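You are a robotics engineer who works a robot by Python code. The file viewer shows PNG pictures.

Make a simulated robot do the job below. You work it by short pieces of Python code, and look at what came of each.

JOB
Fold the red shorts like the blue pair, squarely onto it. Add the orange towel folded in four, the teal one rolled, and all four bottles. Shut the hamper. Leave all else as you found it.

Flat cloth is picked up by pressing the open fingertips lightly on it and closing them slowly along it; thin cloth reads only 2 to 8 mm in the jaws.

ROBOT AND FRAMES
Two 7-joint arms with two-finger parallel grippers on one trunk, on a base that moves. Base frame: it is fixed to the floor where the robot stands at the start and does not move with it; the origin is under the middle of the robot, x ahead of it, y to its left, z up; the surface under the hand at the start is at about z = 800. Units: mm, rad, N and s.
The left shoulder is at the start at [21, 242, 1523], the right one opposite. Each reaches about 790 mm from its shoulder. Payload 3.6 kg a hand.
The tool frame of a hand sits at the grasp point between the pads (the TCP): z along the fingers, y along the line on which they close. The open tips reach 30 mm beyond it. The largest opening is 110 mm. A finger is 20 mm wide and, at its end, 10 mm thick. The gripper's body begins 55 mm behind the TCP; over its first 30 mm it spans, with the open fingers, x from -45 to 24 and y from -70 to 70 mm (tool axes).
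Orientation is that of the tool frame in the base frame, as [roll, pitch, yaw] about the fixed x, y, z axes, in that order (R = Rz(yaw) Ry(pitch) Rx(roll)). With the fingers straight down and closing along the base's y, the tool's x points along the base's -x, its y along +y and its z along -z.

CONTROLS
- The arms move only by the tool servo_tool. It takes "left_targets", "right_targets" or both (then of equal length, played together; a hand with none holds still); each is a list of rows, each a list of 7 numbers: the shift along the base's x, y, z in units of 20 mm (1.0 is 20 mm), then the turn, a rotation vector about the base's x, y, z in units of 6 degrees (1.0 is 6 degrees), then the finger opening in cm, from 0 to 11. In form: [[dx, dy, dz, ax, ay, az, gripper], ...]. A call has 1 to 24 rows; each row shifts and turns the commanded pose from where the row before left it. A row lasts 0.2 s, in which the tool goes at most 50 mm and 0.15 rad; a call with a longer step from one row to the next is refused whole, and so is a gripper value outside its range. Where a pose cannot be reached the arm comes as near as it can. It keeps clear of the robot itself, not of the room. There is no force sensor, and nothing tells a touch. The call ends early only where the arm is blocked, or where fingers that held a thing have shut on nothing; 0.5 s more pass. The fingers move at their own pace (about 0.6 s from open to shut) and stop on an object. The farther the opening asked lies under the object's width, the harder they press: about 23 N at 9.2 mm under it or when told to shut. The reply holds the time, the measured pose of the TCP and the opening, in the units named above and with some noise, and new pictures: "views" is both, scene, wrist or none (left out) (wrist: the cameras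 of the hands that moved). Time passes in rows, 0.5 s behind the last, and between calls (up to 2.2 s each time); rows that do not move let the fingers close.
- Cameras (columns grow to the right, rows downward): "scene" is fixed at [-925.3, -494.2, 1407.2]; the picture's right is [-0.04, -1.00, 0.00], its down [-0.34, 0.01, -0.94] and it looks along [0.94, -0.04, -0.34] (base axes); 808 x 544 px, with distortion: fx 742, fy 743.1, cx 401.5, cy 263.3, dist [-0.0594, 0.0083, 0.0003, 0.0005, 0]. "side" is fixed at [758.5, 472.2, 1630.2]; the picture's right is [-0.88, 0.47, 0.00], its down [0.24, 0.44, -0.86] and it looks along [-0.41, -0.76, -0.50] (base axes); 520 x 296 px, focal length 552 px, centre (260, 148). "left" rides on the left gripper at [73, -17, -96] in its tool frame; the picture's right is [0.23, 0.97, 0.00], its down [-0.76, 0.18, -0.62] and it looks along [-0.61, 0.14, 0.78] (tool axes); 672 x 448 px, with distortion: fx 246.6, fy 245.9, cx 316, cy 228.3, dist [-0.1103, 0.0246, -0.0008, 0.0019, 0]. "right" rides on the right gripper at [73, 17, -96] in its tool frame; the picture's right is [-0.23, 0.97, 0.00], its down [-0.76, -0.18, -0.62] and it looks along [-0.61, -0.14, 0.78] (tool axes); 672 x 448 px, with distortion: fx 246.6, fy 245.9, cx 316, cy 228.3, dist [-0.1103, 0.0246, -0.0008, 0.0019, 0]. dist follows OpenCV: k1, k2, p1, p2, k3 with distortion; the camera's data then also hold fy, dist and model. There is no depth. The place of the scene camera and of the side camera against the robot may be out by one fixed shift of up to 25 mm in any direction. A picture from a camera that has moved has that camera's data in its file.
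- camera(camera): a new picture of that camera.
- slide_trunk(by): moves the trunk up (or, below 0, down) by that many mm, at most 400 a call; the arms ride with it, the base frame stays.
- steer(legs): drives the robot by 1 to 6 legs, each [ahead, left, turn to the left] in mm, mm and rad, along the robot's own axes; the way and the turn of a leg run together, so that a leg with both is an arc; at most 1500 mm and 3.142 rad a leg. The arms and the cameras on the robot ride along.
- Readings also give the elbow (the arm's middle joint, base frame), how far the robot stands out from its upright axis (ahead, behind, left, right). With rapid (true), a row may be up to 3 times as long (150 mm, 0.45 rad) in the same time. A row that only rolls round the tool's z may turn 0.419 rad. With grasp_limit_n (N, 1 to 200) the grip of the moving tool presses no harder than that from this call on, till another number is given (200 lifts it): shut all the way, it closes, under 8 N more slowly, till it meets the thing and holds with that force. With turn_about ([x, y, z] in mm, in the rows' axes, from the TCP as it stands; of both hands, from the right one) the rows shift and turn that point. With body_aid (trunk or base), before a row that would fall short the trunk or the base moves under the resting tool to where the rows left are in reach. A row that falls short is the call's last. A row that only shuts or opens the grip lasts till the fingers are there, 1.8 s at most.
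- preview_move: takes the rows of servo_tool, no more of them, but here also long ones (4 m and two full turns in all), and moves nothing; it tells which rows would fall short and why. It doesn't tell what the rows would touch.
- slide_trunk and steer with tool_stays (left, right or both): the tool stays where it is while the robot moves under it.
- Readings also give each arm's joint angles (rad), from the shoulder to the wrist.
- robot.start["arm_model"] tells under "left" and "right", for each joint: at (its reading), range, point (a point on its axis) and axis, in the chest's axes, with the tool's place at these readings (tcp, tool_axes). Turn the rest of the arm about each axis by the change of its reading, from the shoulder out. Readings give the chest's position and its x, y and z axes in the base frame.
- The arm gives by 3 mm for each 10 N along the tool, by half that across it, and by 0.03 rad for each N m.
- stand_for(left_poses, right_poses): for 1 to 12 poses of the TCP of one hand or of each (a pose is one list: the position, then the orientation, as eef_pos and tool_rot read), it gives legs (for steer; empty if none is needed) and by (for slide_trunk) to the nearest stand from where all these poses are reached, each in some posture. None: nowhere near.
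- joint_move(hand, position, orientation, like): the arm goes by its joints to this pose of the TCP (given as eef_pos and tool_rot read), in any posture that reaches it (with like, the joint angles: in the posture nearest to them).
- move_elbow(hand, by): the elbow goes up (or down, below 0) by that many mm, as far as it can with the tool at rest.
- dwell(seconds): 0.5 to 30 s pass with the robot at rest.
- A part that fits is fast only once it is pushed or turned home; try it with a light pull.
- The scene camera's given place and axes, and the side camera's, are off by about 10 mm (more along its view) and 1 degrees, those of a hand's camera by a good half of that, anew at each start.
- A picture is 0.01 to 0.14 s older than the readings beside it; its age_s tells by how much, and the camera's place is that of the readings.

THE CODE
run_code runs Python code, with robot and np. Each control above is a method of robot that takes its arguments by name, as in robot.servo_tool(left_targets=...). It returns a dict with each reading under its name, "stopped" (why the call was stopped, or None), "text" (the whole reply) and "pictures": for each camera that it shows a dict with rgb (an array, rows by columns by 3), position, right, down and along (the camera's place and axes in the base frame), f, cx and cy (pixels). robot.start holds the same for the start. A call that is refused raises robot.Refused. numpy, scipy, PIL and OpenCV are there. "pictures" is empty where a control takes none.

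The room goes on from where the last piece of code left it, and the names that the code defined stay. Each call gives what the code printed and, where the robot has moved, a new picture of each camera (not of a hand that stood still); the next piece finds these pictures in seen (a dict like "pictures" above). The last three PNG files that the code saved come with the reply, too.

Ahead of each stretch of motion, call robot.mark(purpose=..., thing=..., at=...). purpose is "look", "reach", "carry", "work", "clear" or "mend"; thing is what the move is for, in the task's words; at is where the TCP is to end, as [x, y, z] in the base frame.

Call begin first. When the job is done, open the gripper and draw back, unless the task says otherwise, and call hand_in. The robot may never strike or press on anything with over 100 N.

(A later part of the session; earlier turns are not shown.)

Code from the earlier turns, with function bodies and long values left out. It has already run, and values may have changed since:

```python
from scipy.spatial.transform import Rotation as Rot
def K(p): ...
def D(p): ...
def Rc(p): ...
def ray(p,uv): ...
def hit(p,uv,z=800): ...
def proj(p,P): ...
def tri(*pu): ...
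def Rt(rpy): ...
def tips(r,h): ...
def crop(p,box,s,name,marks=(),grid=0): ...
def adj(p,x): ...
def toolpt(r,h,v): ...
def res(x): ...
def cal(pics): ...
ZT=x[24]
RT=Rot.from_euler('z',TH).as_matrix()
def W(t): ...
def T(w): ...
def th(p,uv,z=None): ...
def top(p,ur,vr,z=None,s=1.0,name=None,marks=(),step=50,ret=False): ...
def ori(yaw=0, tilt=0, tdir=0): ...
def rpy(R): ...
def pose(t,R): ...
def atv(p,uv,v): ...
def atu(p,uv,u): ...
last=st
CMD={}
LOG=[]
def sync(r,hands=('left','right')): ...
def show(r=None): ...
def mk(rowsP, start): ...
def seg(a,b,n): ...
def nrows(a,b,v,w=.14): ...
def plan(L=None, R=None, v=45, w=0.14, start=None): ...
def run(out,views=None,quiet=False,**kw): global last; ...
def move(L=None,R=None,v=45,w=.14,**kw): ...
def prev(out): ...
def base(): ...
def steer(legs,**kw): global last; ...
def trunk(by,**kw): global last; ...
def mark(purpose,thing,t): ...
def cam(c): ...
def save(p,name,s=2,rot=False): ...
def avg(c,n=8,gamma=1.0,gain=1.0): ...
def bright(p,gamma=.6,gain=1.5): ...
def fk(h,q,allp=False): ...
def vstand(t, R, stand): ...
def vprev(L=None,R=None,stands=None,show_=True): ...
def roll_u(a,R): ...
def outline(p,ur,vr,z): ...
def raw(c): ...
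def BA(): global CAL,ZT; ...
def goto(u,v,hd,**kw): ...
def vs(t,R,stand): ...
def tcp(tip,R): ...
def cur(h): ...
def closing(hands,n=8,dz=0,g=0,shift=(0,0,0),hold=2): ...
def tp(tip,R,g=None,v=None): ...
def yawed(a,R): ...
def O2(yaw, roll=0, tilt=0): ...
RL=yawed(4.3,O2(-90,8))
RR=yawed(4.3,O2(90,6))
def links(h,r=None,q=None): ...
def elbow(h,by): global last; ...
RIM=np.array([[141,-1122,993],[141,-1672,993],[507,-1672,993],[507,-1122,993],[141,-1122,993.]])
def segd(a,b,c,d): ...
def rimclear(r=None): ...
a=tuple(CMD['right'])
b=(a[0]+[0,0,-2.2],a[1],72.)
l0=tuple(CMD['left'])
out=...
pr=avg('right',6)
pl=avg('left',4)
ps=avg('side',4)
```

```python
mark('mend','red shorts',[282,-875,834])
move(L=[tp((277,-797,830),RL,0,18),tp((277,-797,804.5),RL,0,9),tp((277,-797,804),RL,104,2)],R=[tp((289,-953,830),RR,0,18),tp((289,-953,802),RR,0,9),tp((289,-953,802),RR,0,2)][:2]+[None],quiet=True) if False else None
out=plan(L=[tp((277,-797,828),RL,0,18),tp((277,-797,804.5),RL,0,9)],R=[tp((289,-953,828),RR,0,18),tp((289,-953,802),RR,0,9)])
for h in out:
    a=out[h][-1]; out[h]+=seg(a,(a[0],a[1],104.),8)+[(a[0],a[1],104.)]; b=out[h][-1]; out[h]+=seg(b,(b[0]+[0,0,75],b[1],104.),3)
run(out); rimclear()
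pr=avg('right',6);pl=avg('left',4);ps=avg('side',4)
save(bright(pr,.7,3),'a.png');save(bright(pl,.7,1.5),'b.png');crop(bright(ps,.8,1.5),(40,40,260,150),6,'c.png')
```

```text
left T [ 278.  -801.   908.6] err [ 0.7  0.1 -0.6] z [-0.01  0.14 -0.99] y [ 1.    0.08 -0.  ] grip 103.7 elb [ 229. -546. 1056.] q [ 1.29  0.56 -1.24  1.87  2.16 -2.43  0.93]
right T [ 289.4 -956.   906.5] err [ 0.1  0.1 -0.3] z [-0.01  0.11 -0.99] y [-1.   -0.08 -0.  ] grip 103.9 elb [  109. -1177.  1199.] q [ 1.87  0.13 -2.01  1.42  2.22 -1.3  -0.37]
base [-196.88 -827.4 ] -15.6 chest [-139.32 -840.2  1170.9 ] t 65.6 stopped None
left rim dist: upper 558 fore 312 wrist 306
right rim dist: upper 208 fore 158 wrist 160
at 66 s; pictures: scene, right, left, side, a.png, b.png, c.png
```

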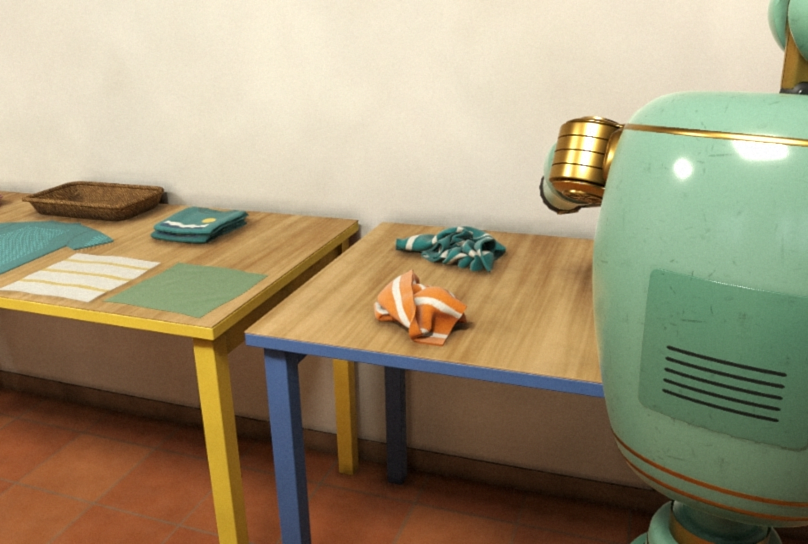

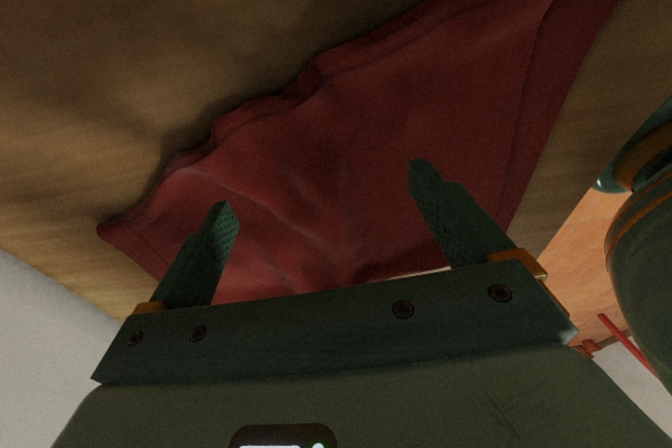

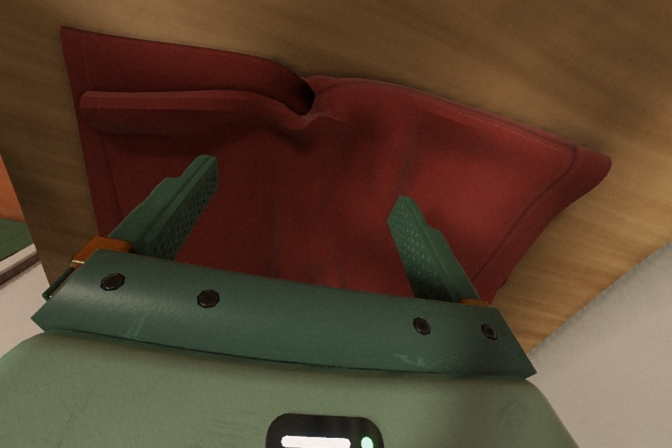

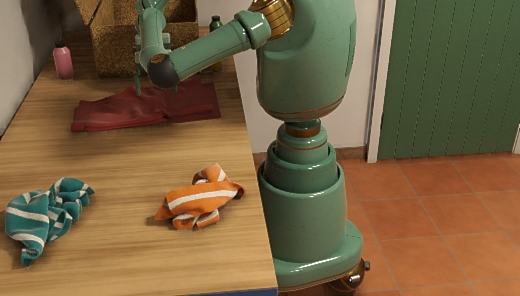

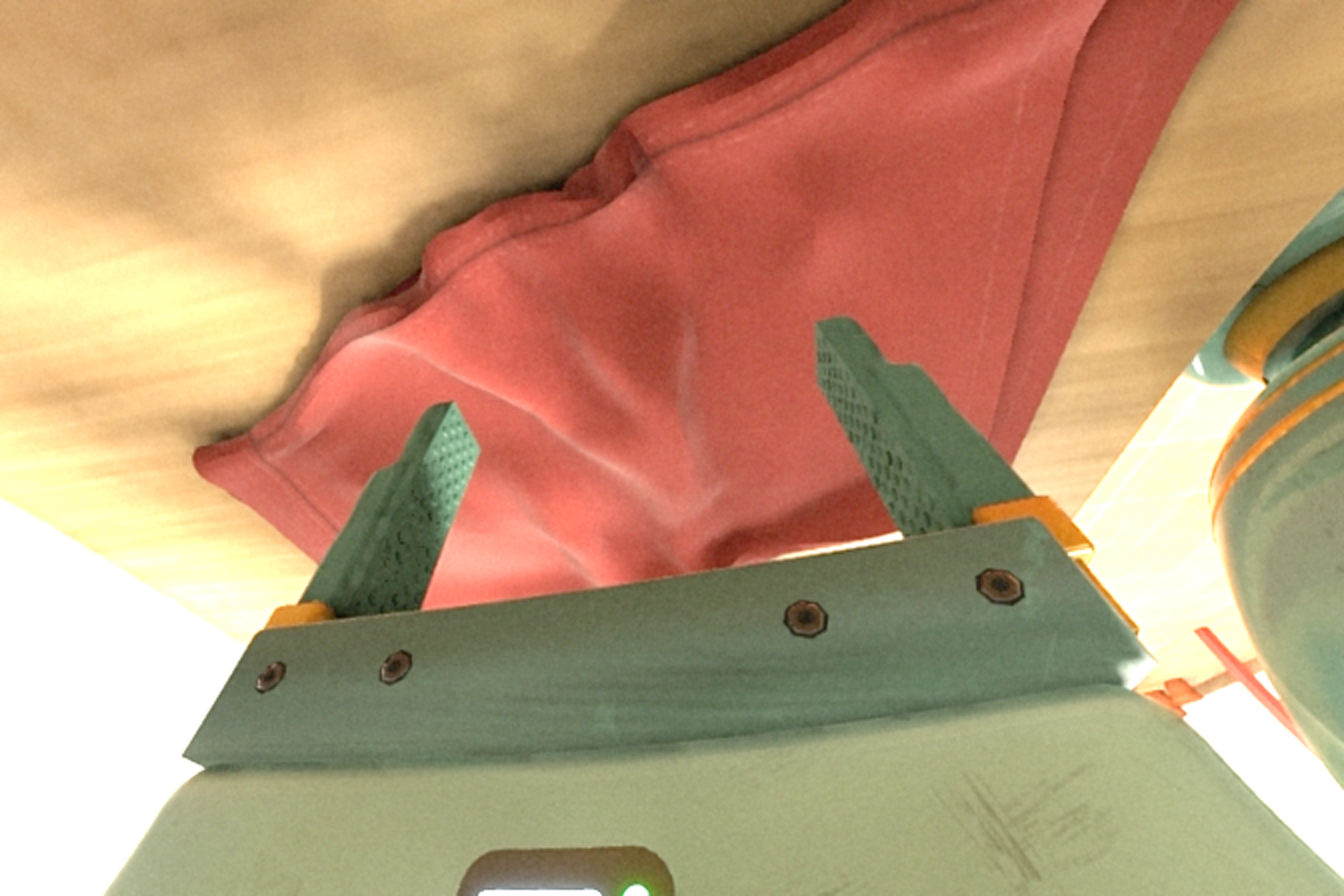

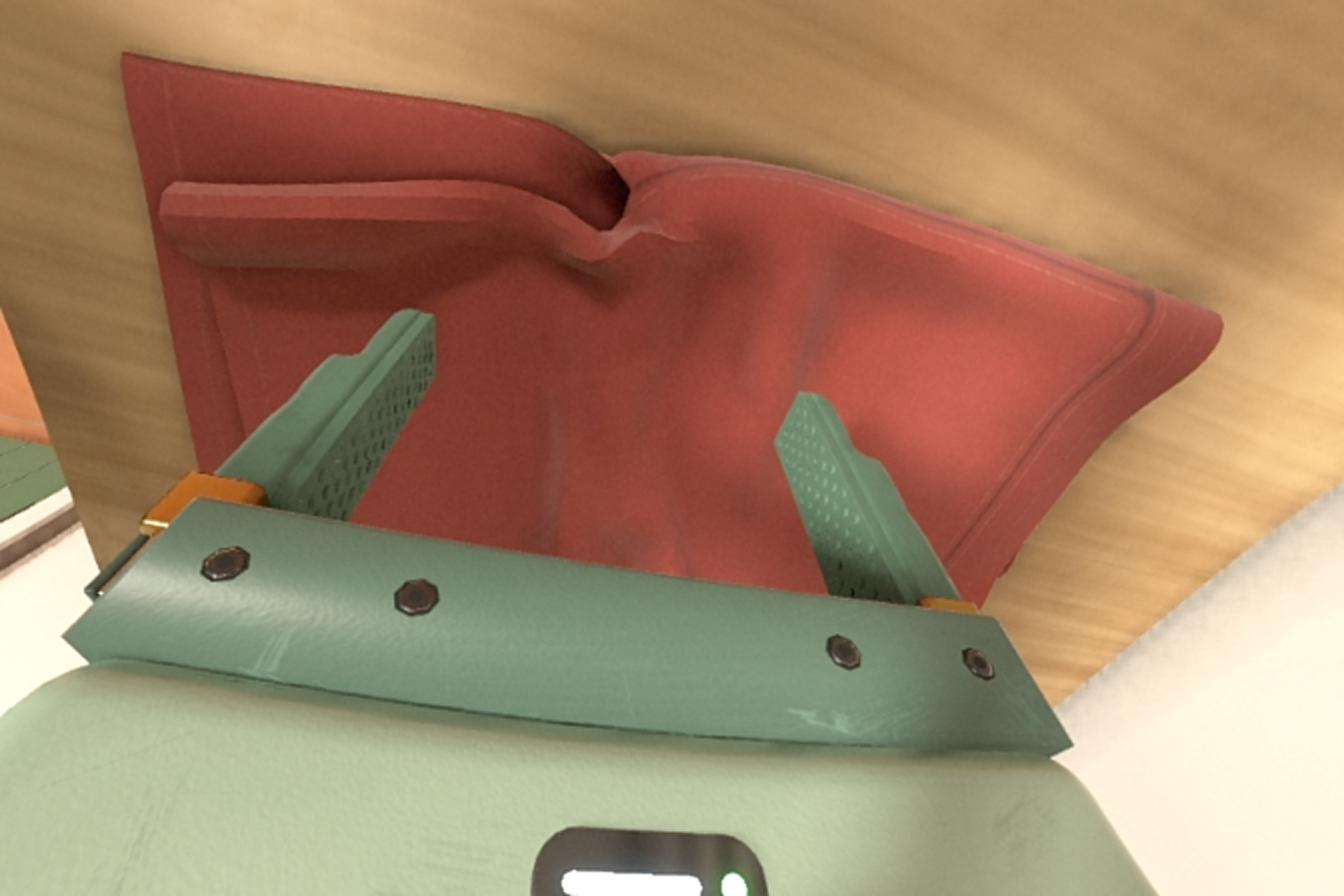

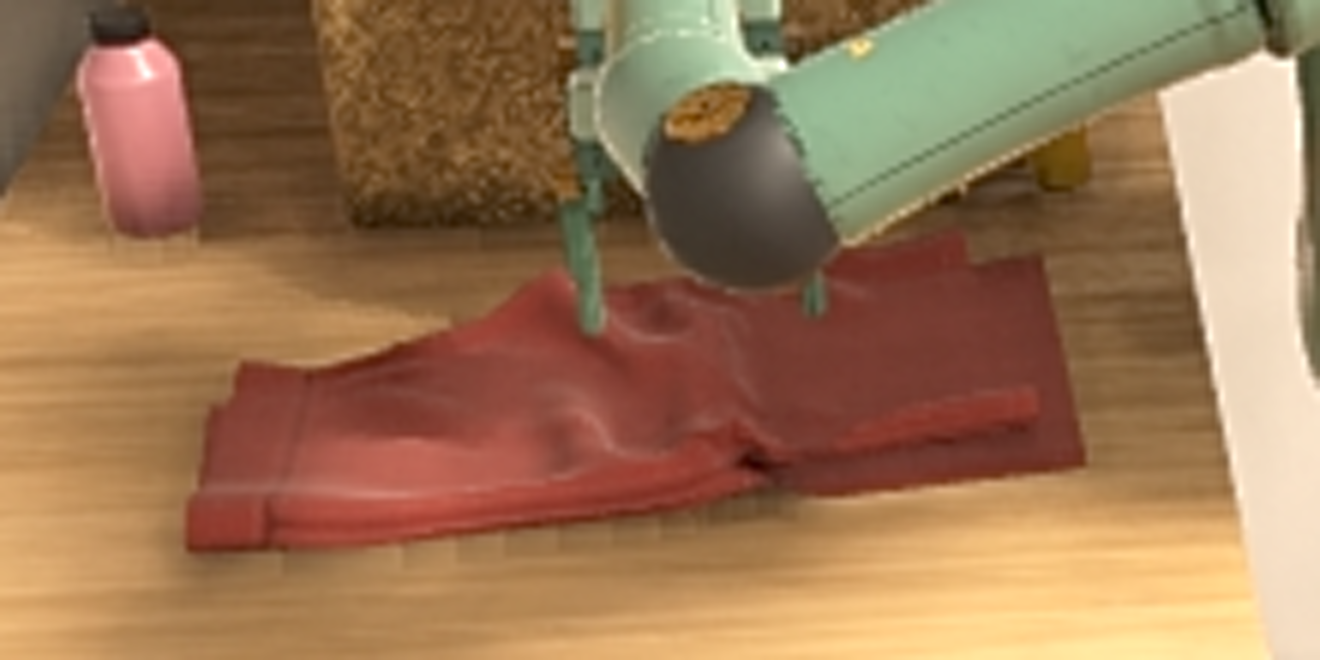

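```python
top(bright(pr,.7,3),(50,600),(-1100,-800),z=ZT+8,s=2.2,name='a.png',step=25)
top(bright(pl,.7,1.7),(50,600),(-950,-650),z=ZT+8,s=2.2,name='b.png',step=25)
crop(bright(avg('right',16),.7,3),(170,20,420,200),6,'c.png',[],20)
```

```text
at 66 s; pictures: a.png, b.png, c.png
```

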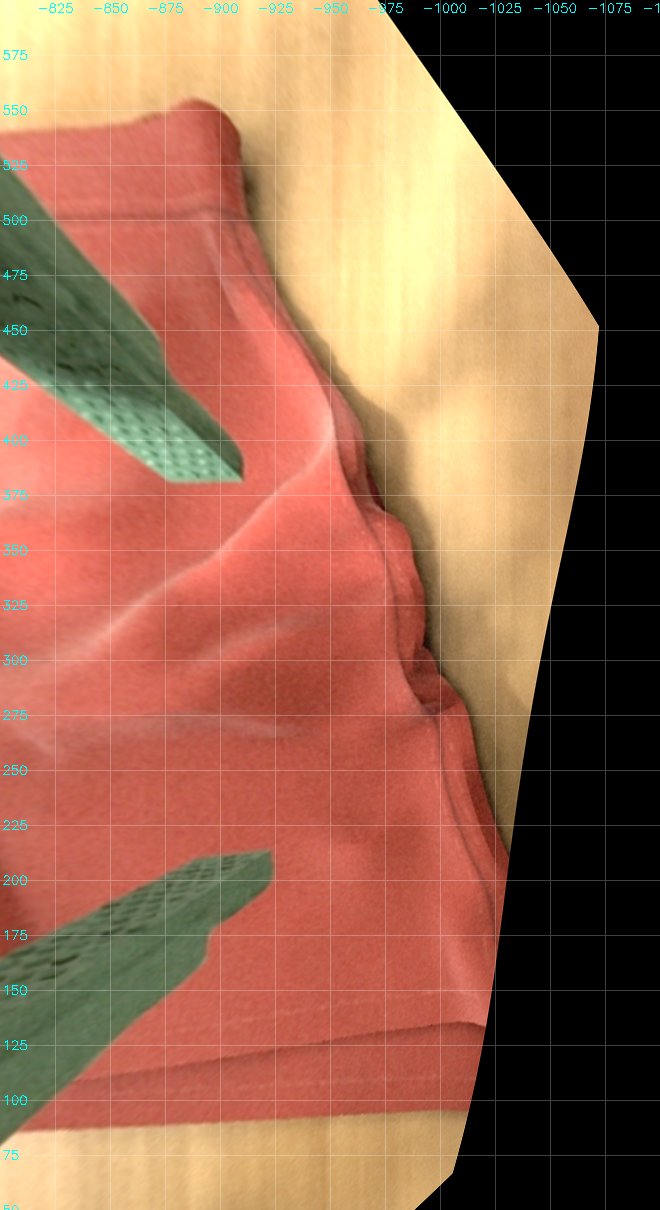

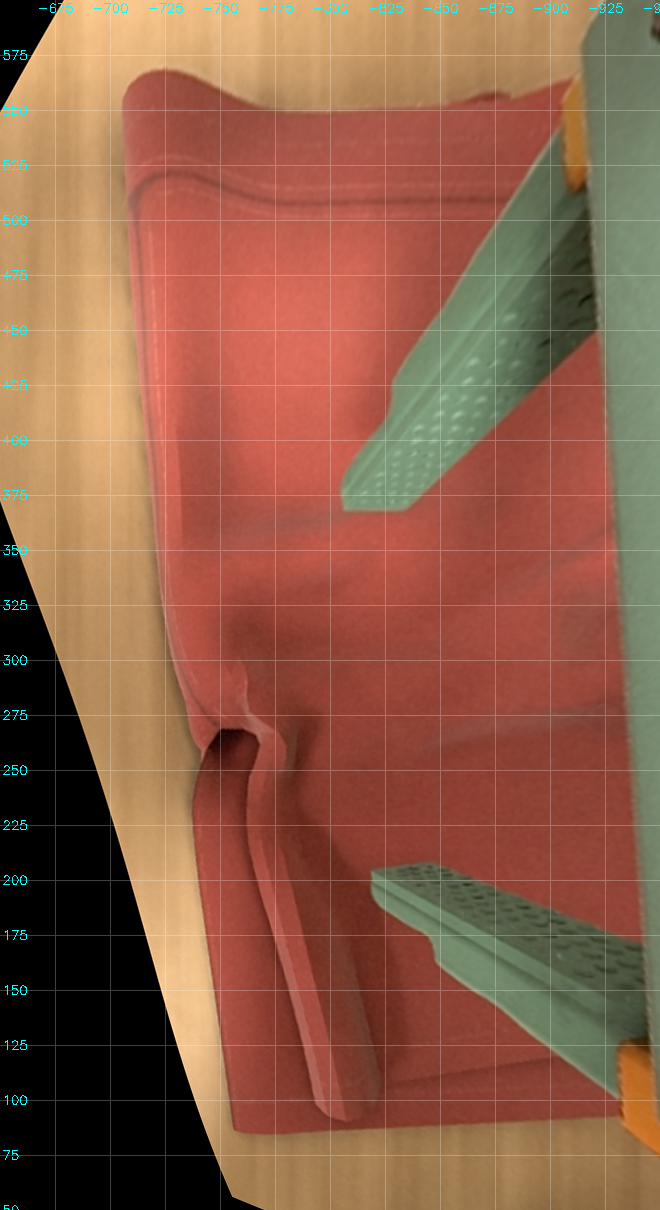

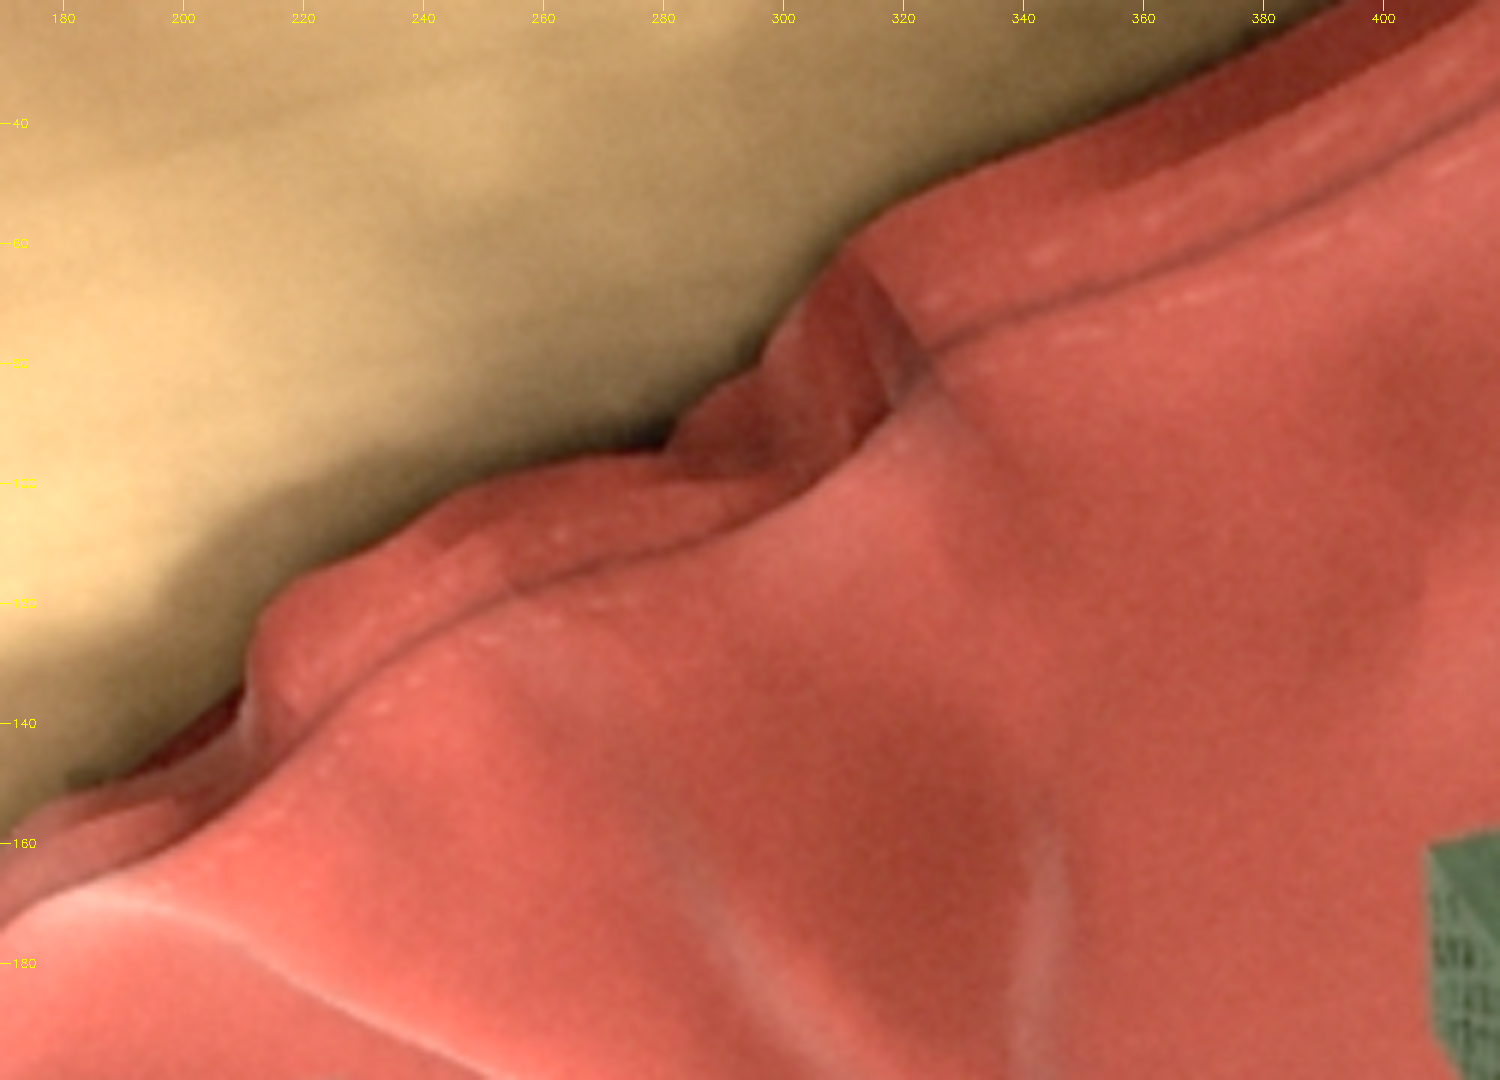

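```python
RL=O2(184.3);RR=O2(184.3)
out=plan(L=[tp((200,-815,870),O2(-132,2),55),tp((138,-838,835),RL,12),tp((138,-838,809),RL,12,13),tp((133,-752,809),RL,12,15),tp((150,-745,850),RL,30,25)],
         R=[tp((255,-968,870),O2(139,3),75),tp((212,-976,835),RR,45),tp((212,-976,801.5),RR,45,13),tp((181,-978,801.5),RR,45,15),tp((190,-982,850),RR,50,25)],v=35)
r=prev(out)
if 'every row' in r['text']:
    mark('mend','red shorts',[190,-982,880])
    n=sum(1 for a in out['right'] if a[0][2]>864 and False)
    k=[i for i,a in enumerate(out['right']) if abs(a[0][2]-865)<.01][0]+1
    run({h:o[:k] for h,o in out.items()}); rimclear()
    P=links('right'); 
    if min(segd(P[i],P[j],RIM[m],RIM[m+1]) for m in range(4) for i,j in((3,4),(4,5)))>105:
        run({h:o[k:] for h,o in out.items()}); rimclear()
    pr=avg('right',6);pl=avg('left',4);ps=avg('side',4)
    top(bright(pr,.7,3),(50,400),(-1100,-700),z=ZT+8,s=2.5,name='a.png',step=25)
    top(bright(pl,.7,1.7),(50,400),(-1050,-650),z=ZT+8,s=2.5,name='b.png',step=25);crop(bright(ps,.8,1.5),(40,40,260,150),6,'c.png')
```

```text
every row is in reach
left T [ 137.9 -838.6  864.9] err [-0.1 -0.6 -0.1] z [ 0.  0. -1.] y [ 0.08 -1.   -0.  ] grip 11.8 elb [ 188. -565.  977.] q [ 0.99  0.45 -1.26  2.23  1.94 -2.45 -0.28]
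right T [ 212.1 -975.7  865.6] err [0.1 0.3 0.6] z [-0.  0. -1.] y [ 0.07 -1.   -0.  ] grip 45.0 elb [   91. -1221.  1152.] q [ 1.71  0.29 -1.91  1.77  1.91 -1.47 -1.57]
base [-196.88 -827.4 ] -15.6 chest [-139.68 -840.12 1171.2 ] t 68.8 stopped None
left rim dist: upper 544 fore 290 wrist 284
right rim dist: upper 166 fore 109 wrist 147
left T [ 149.7 -744.6  880.2] err [-0.3  0.4  0.2] z [ 0. -0. -1.] y [ 0.08 -1.    0.  ] grip 30.0 elb [ 162. -464.  998.] q [ 0.9   0.78 -1.1   2.44  1.96 -2.39 -0.45]
right T [ 189.6 -981.9  880.3] err [-0.4  0.1  0.3] z [ 0.  0. -1.] y [ 0.07 -1.   -0.  ] grip 50.2 elb [   84. -1236.  1164.] q [ 1.75  0.34 -1.91  1.89  1.91 -1.48 -1.5 ]
base [-196.98 -827.44] -15.6 chest [-139.71 -840.03 1170.7 ] t 71.5 stopped None
left rim dist: upper 574 fore 386 wrist 379
right rim dist: upper 180 fore 119 wrist 142
at 71 s; pictures: scene, right, left, side, a.png, b.png, c.png
```

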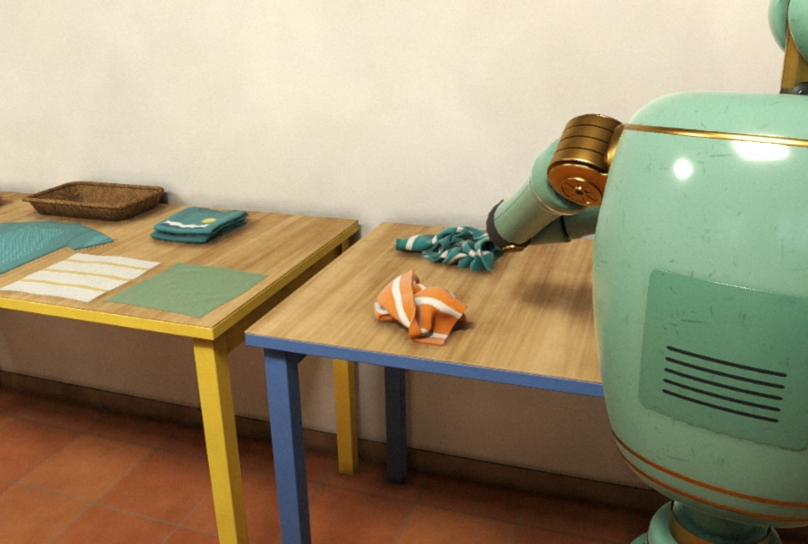

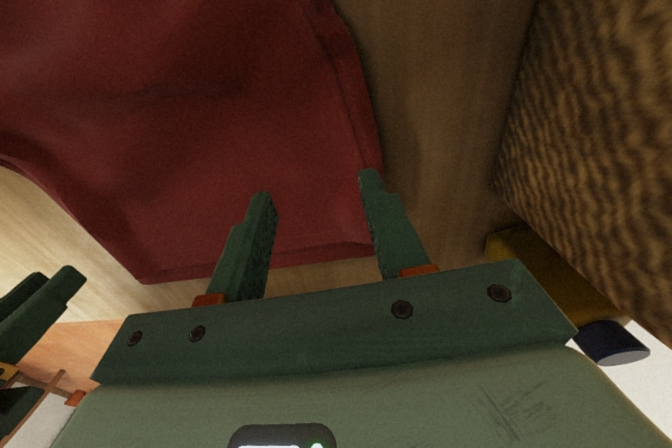

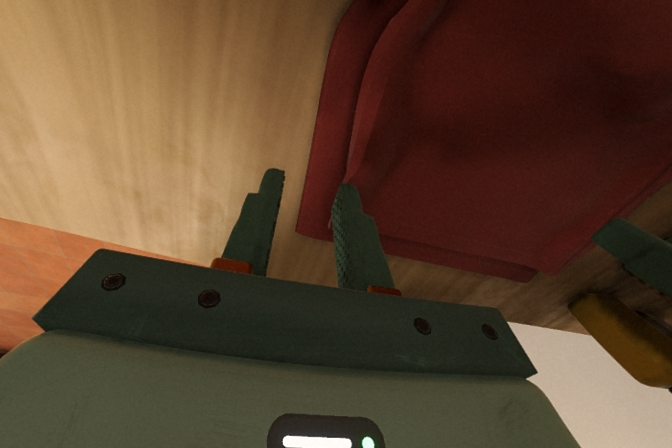

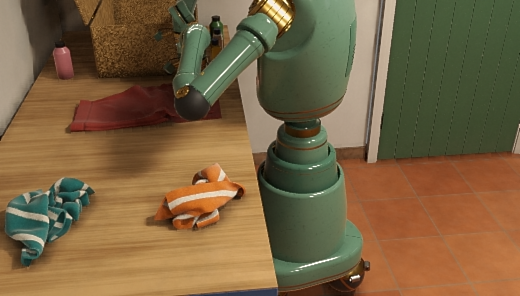

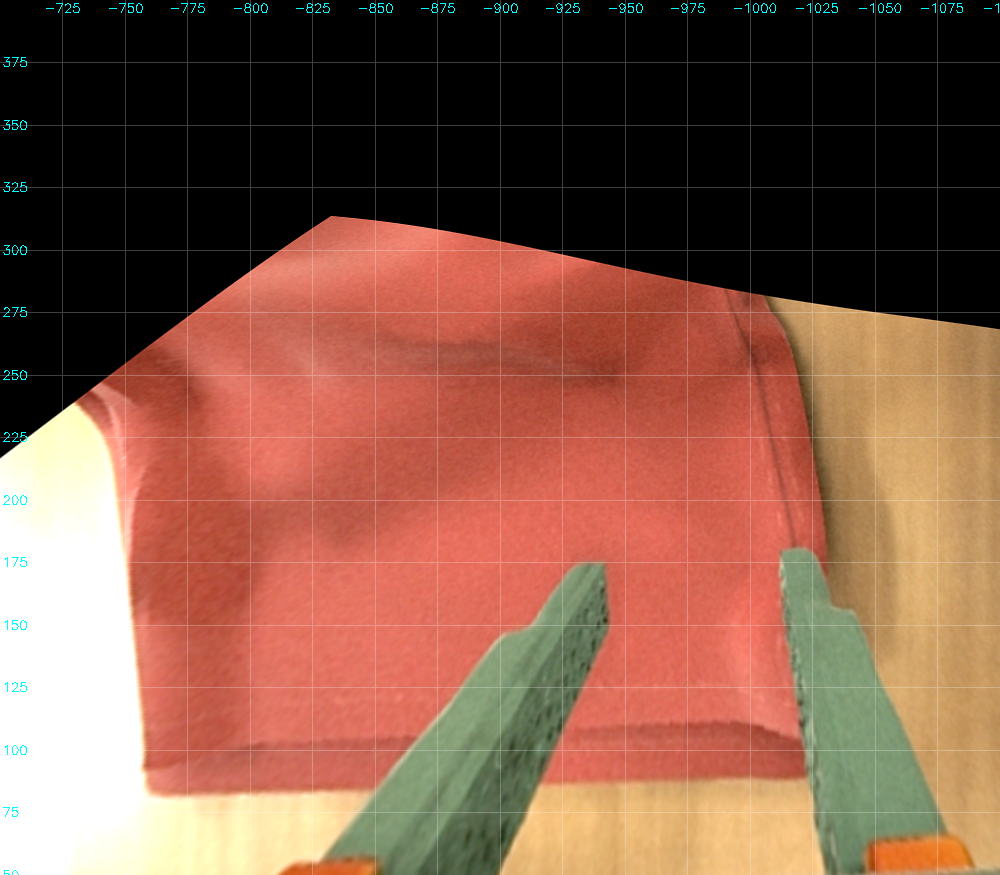

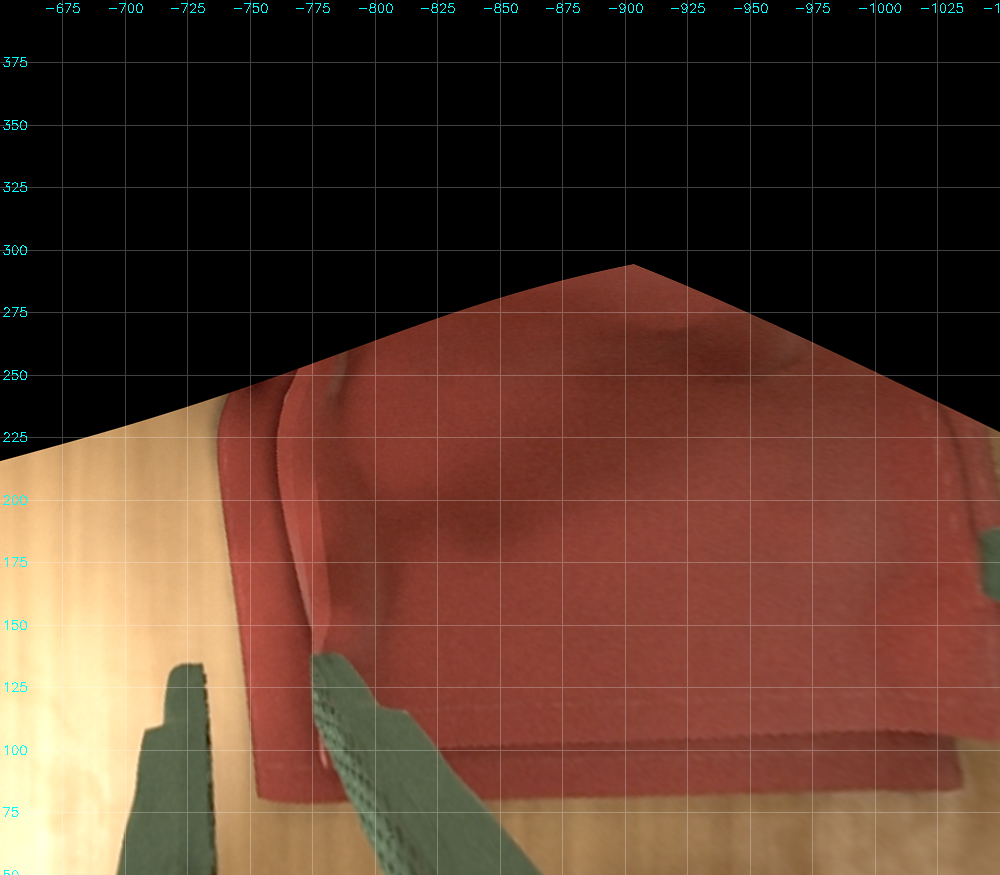

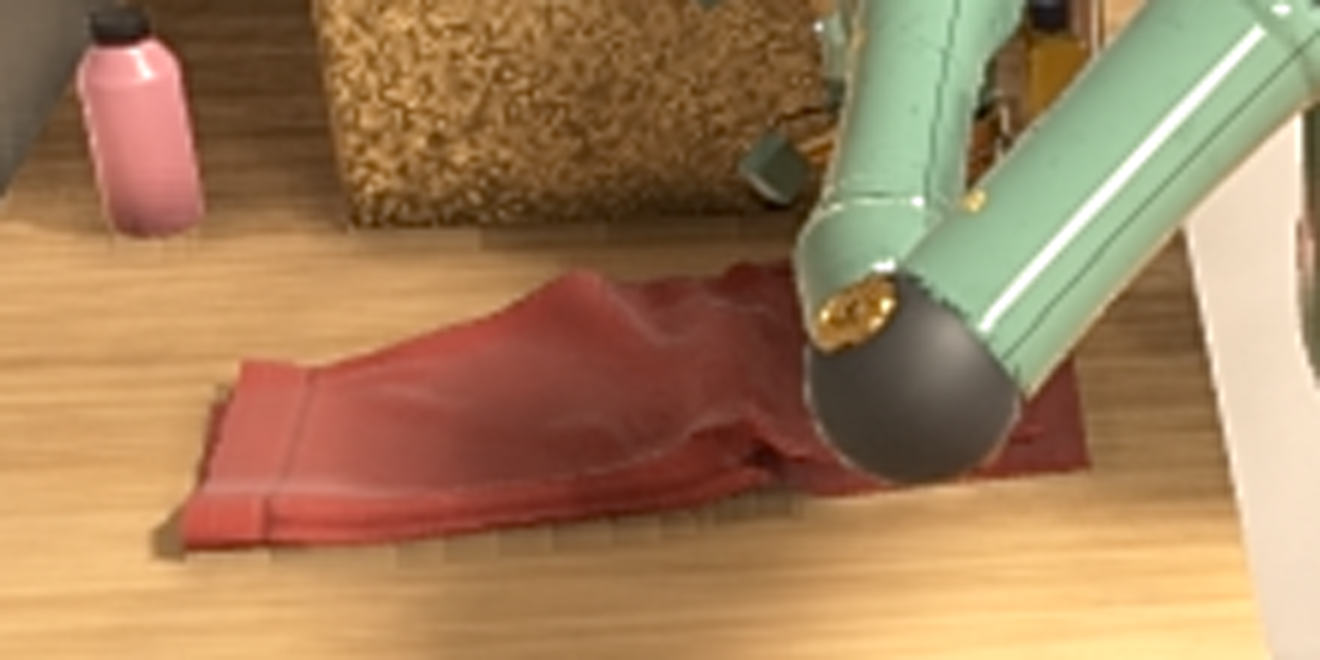

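```python
def edge_pose(pin,out_dir,w,zin,dh,R,cap=12):
    # pin: (u,v) of the inner finger's inner face; out_dir: unit (u,v) toward the outer finger; returns tip, R
    o=np.r_[out_dir,0.];o/=np.linalg.norm(o); th_=min(np.arcsin(min(1,dh/(w+10))),np.radians(cap))
    ax=np.cross([0,0,1],o); Rr=RT@Rot.from_rotvec(ax*th_).as_matrix()@RT.T@R
    tip=np.r_[pin,zin]+(w/2)*(o*np.cos(th_)-np.array([0,0,np.sin(th_)]))
    return tip,Rr
def edge_close(pin,od,w0,w1,zin,dh,R,n=10,drag=0):
    o=np.array(od,float)/np.linalg.norm(od);rows=[]
    for k in range(1,n+1):
        w=w0+(w1-w0)*k/n; tip,Rr=edge_pose(np.array(pin)+o*drag*k/n,o,w,zin,dh,R); rows.append((W(tcp(tip,Rr)),Rr,w))
    return rows+[(rows[-1][0],rows[-1][1],0.)]*2
odL=(-0.075,1);odR=(0.075,-1)
pinL=(290,-768);pinR=(284,-955)
tl,RLa=edge_pose(pinL,odL,66,802,3.5,RL);tr,RRa=edge_pose(pinR,odR,66,801,3.5,RR)
print(tl,tr,(RT.T@RLa)[:,2],(RT.T@RRa)[:,2])
out=plan(L=[tp(tl+[0,0,40],RLa,66)],R=[tp(tr+[0,0,40],RRa,66)],v=35)
r=prev(out)
if 'every row' in r['text']:
    mark('reach','red shorts',[287,-860,870]); run(out); rimclear()
    pr=avg('right',8);pl=avg('left',4)
    top(bright(pr,.7,3),(180,380),(-1075,-875),z=ZT+6,s=4,name='a.png',step=25,marks=[pinR,(289,-1021)])
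    top(bright(pl,.7,1.7),(180,380),(-850,-650),z=ZT+8,s=4,name='b.png',step=25,marks=[pinL,(285,-702)])
```

```text
[ 287.53 -735.13  800.48] [ 286.47 -987.87  799.48] [ 0.   -0.05 -1.  ] [-0.    0.05 -1.  ]
every row is in reach
left T [ 287.3 -733.2  870. ] err [-0.1  0.5 -0.4] z [-0.   -0.04 -1.  ] y [ 0.08 -1.    0.04] grip 65.9 elb [ 162. -474.  990.] q [ 0.85  0.73 -0.81  1.99  1.89 -2.32 -1.01]
right T [ 286.5 -988.9  869.7] err [-0.1  0.3  0.3] z [-0.01  0.05 -1.  ] y [ 0.08 -1.   -0.05] grip 65.9 elb [   99. -1203.  1137.] q [ 1.66  0.23 -1.81  1.42  2.01 -1.51 -1.85]
base [-196.88 -827.4 ] -15.6 chest [-139.53 -840.49 1171.3 ] t 72.8 stopped None
left rim dist: upper 573 fore 402 wrist 394
right rim dist: upper 150 fore 104 wrist 127
at 73 s; pictures: scene, right, left, side, a.png, b.png
```

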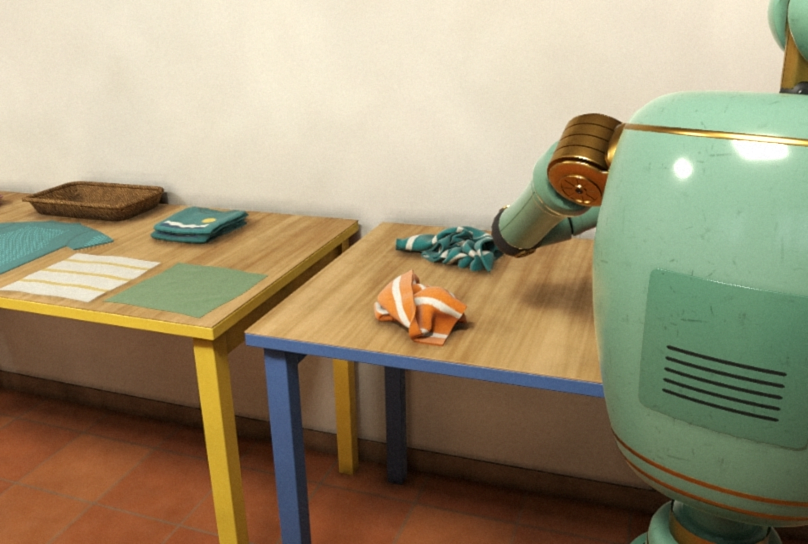

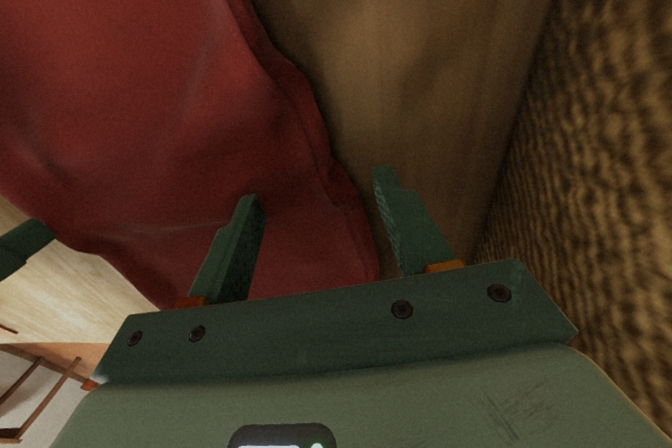

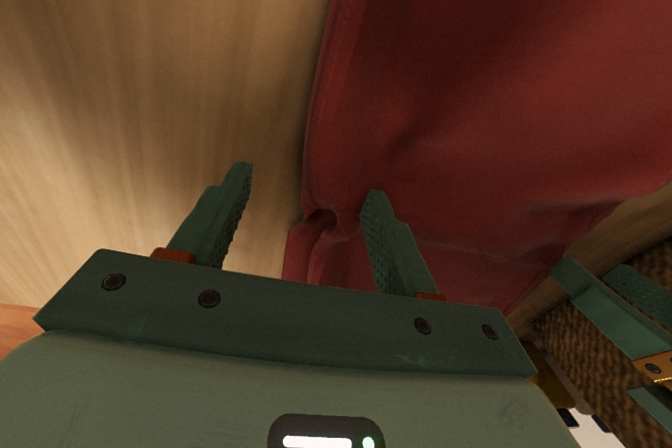

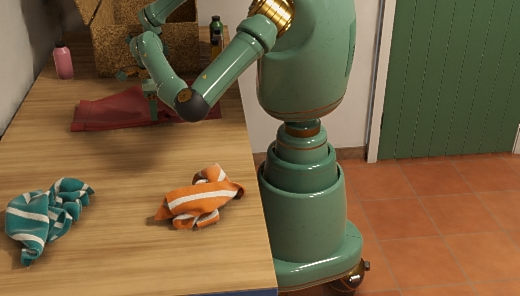

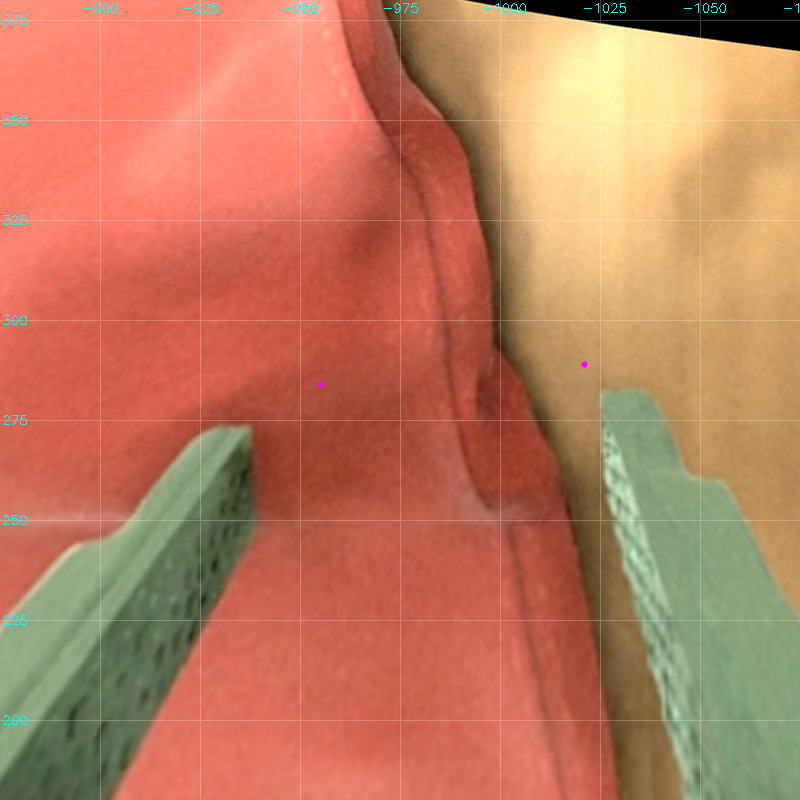

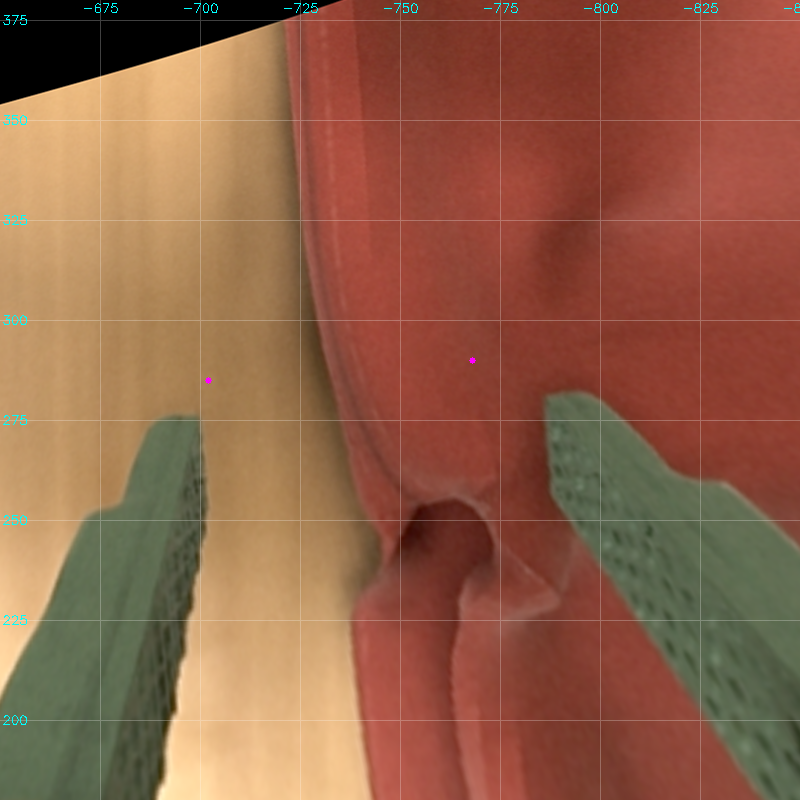

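```python
mark('reach','red shorts',[287,-860,830])
move(L=[tp(tl+[0,0,14],RLa,66,14),tp(tl,RLa,66,7)],R=[tp(tr+[0,0,14],RRa,66,14),tp(tr,RRa,66,7)]); rimclear()
```

```text
left T [ 287.1 -733.6  832.2] err [-0.4  0.1  1.8] z [ 0.   -0.05 -1.  ] y [ 0.08 -1.    0.05] grip 65.9 elb [ 140. -480.  963.] q [ 0.72  0.68 -0.74  1.94  1.72 -2.25 -1.14]
right T [ 286.8 -988.7  830.2] err [0.2 0.6 0.8] z [-0.01  0.05 -1.  ] y [ 0.08 -1.   -0.05] grip 66.1 elb [   98. -1196.  1111.] q [ 1.57  0.21 -1.82  1.36  1.93 -1.46 -1.9 ]
base [-197.01 -827.34] -15.6 chest [-140.5  -840.23 1171.7 ] t 74.1 stopped None
left rim dist: upper 574 fore 400 wrist 397
right rim dist: upper 126 fore 72 wrist 125
at 74 s; pictures: scene, right, left, side
```

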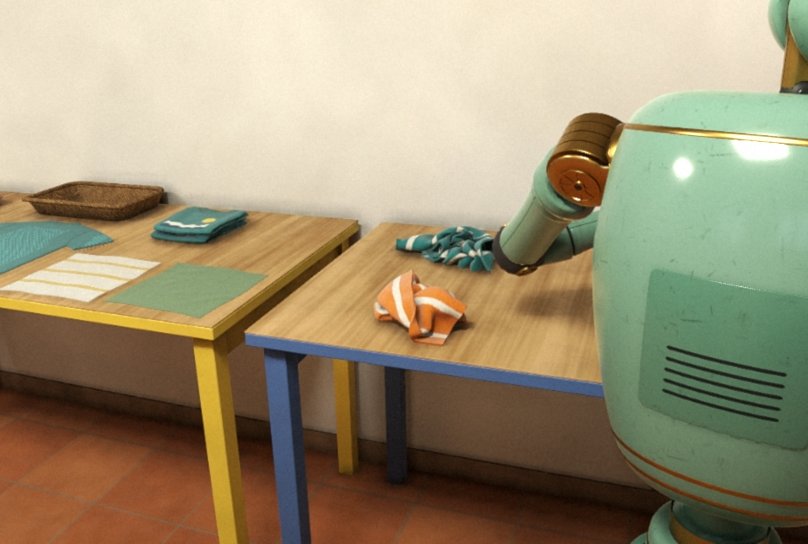

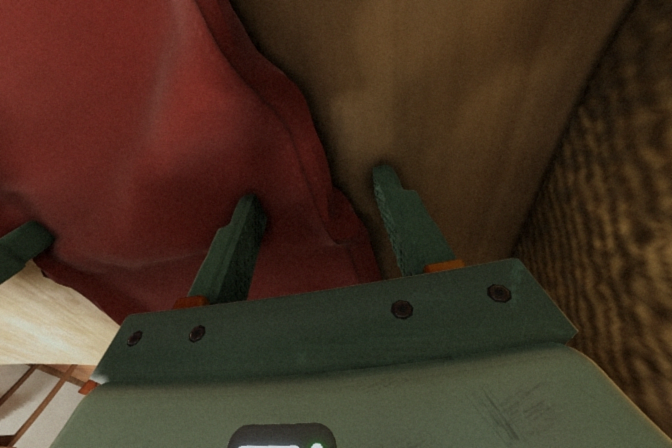

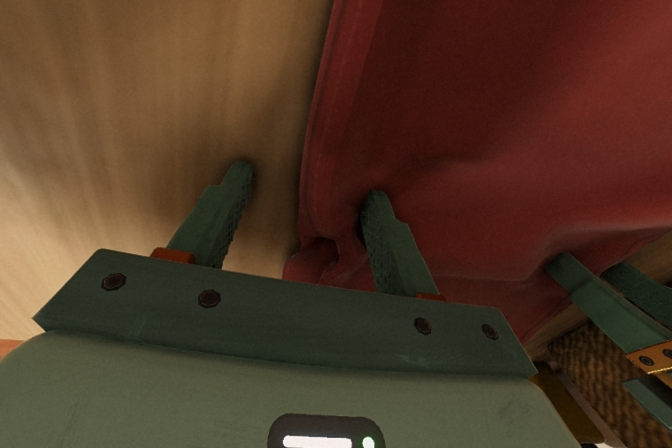

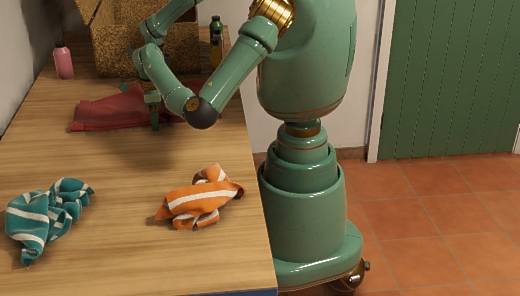

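```python
mark('work','red shorts',[287,-860,830])
out={'left':edge_close(pinL,odL,66,14,802,3.5,RL,10),'right':edge_close(pinR,odR,66,14,799.8,3.5,RR,10)}
run(out); rimclear()
pr=avg('right',8);pl=avg('left',4)
crop(bright(pr,.7,3),(170,20,450,300),4,'a.png');crop(bright(pl,.7,1.7),(170,20,450,300),4,'b.png')
```

```text
left T [ 288.6 -756.2  833. ] err [-0.5  0.5  2.3] z [ 0.02 -0.15 -0.99] y [ 0.08 -0.99  0.15] grip 8.4 elb [ 135. -490.  952.] q [ 0.69  0.64 -0.69  1.94  1.65 -2.16 -1.21]
right T [ 284.2 -965.7  831.7] err [-0.7  0.6  3.2] z [-0.01  0.15 -0.99] y [ 0.07 -0.99 -0.15] grip 6.5 elb [   98. -1195.  1105.] q [ 1.55  0.21 -1.79  1.36  1.94 -1.39 -1.94]
base [-196.88 -827.4 ] -15.6 chest [-140.14 -840.3  1170.6 ] t 81.7 stopped None
left rim dist: upper 572 fore 395 wrist 387
right rim dist: upper 120 fore 70 wrist 131
at 87 s; pictures: scene, right, left, side, a.png, b.png
```

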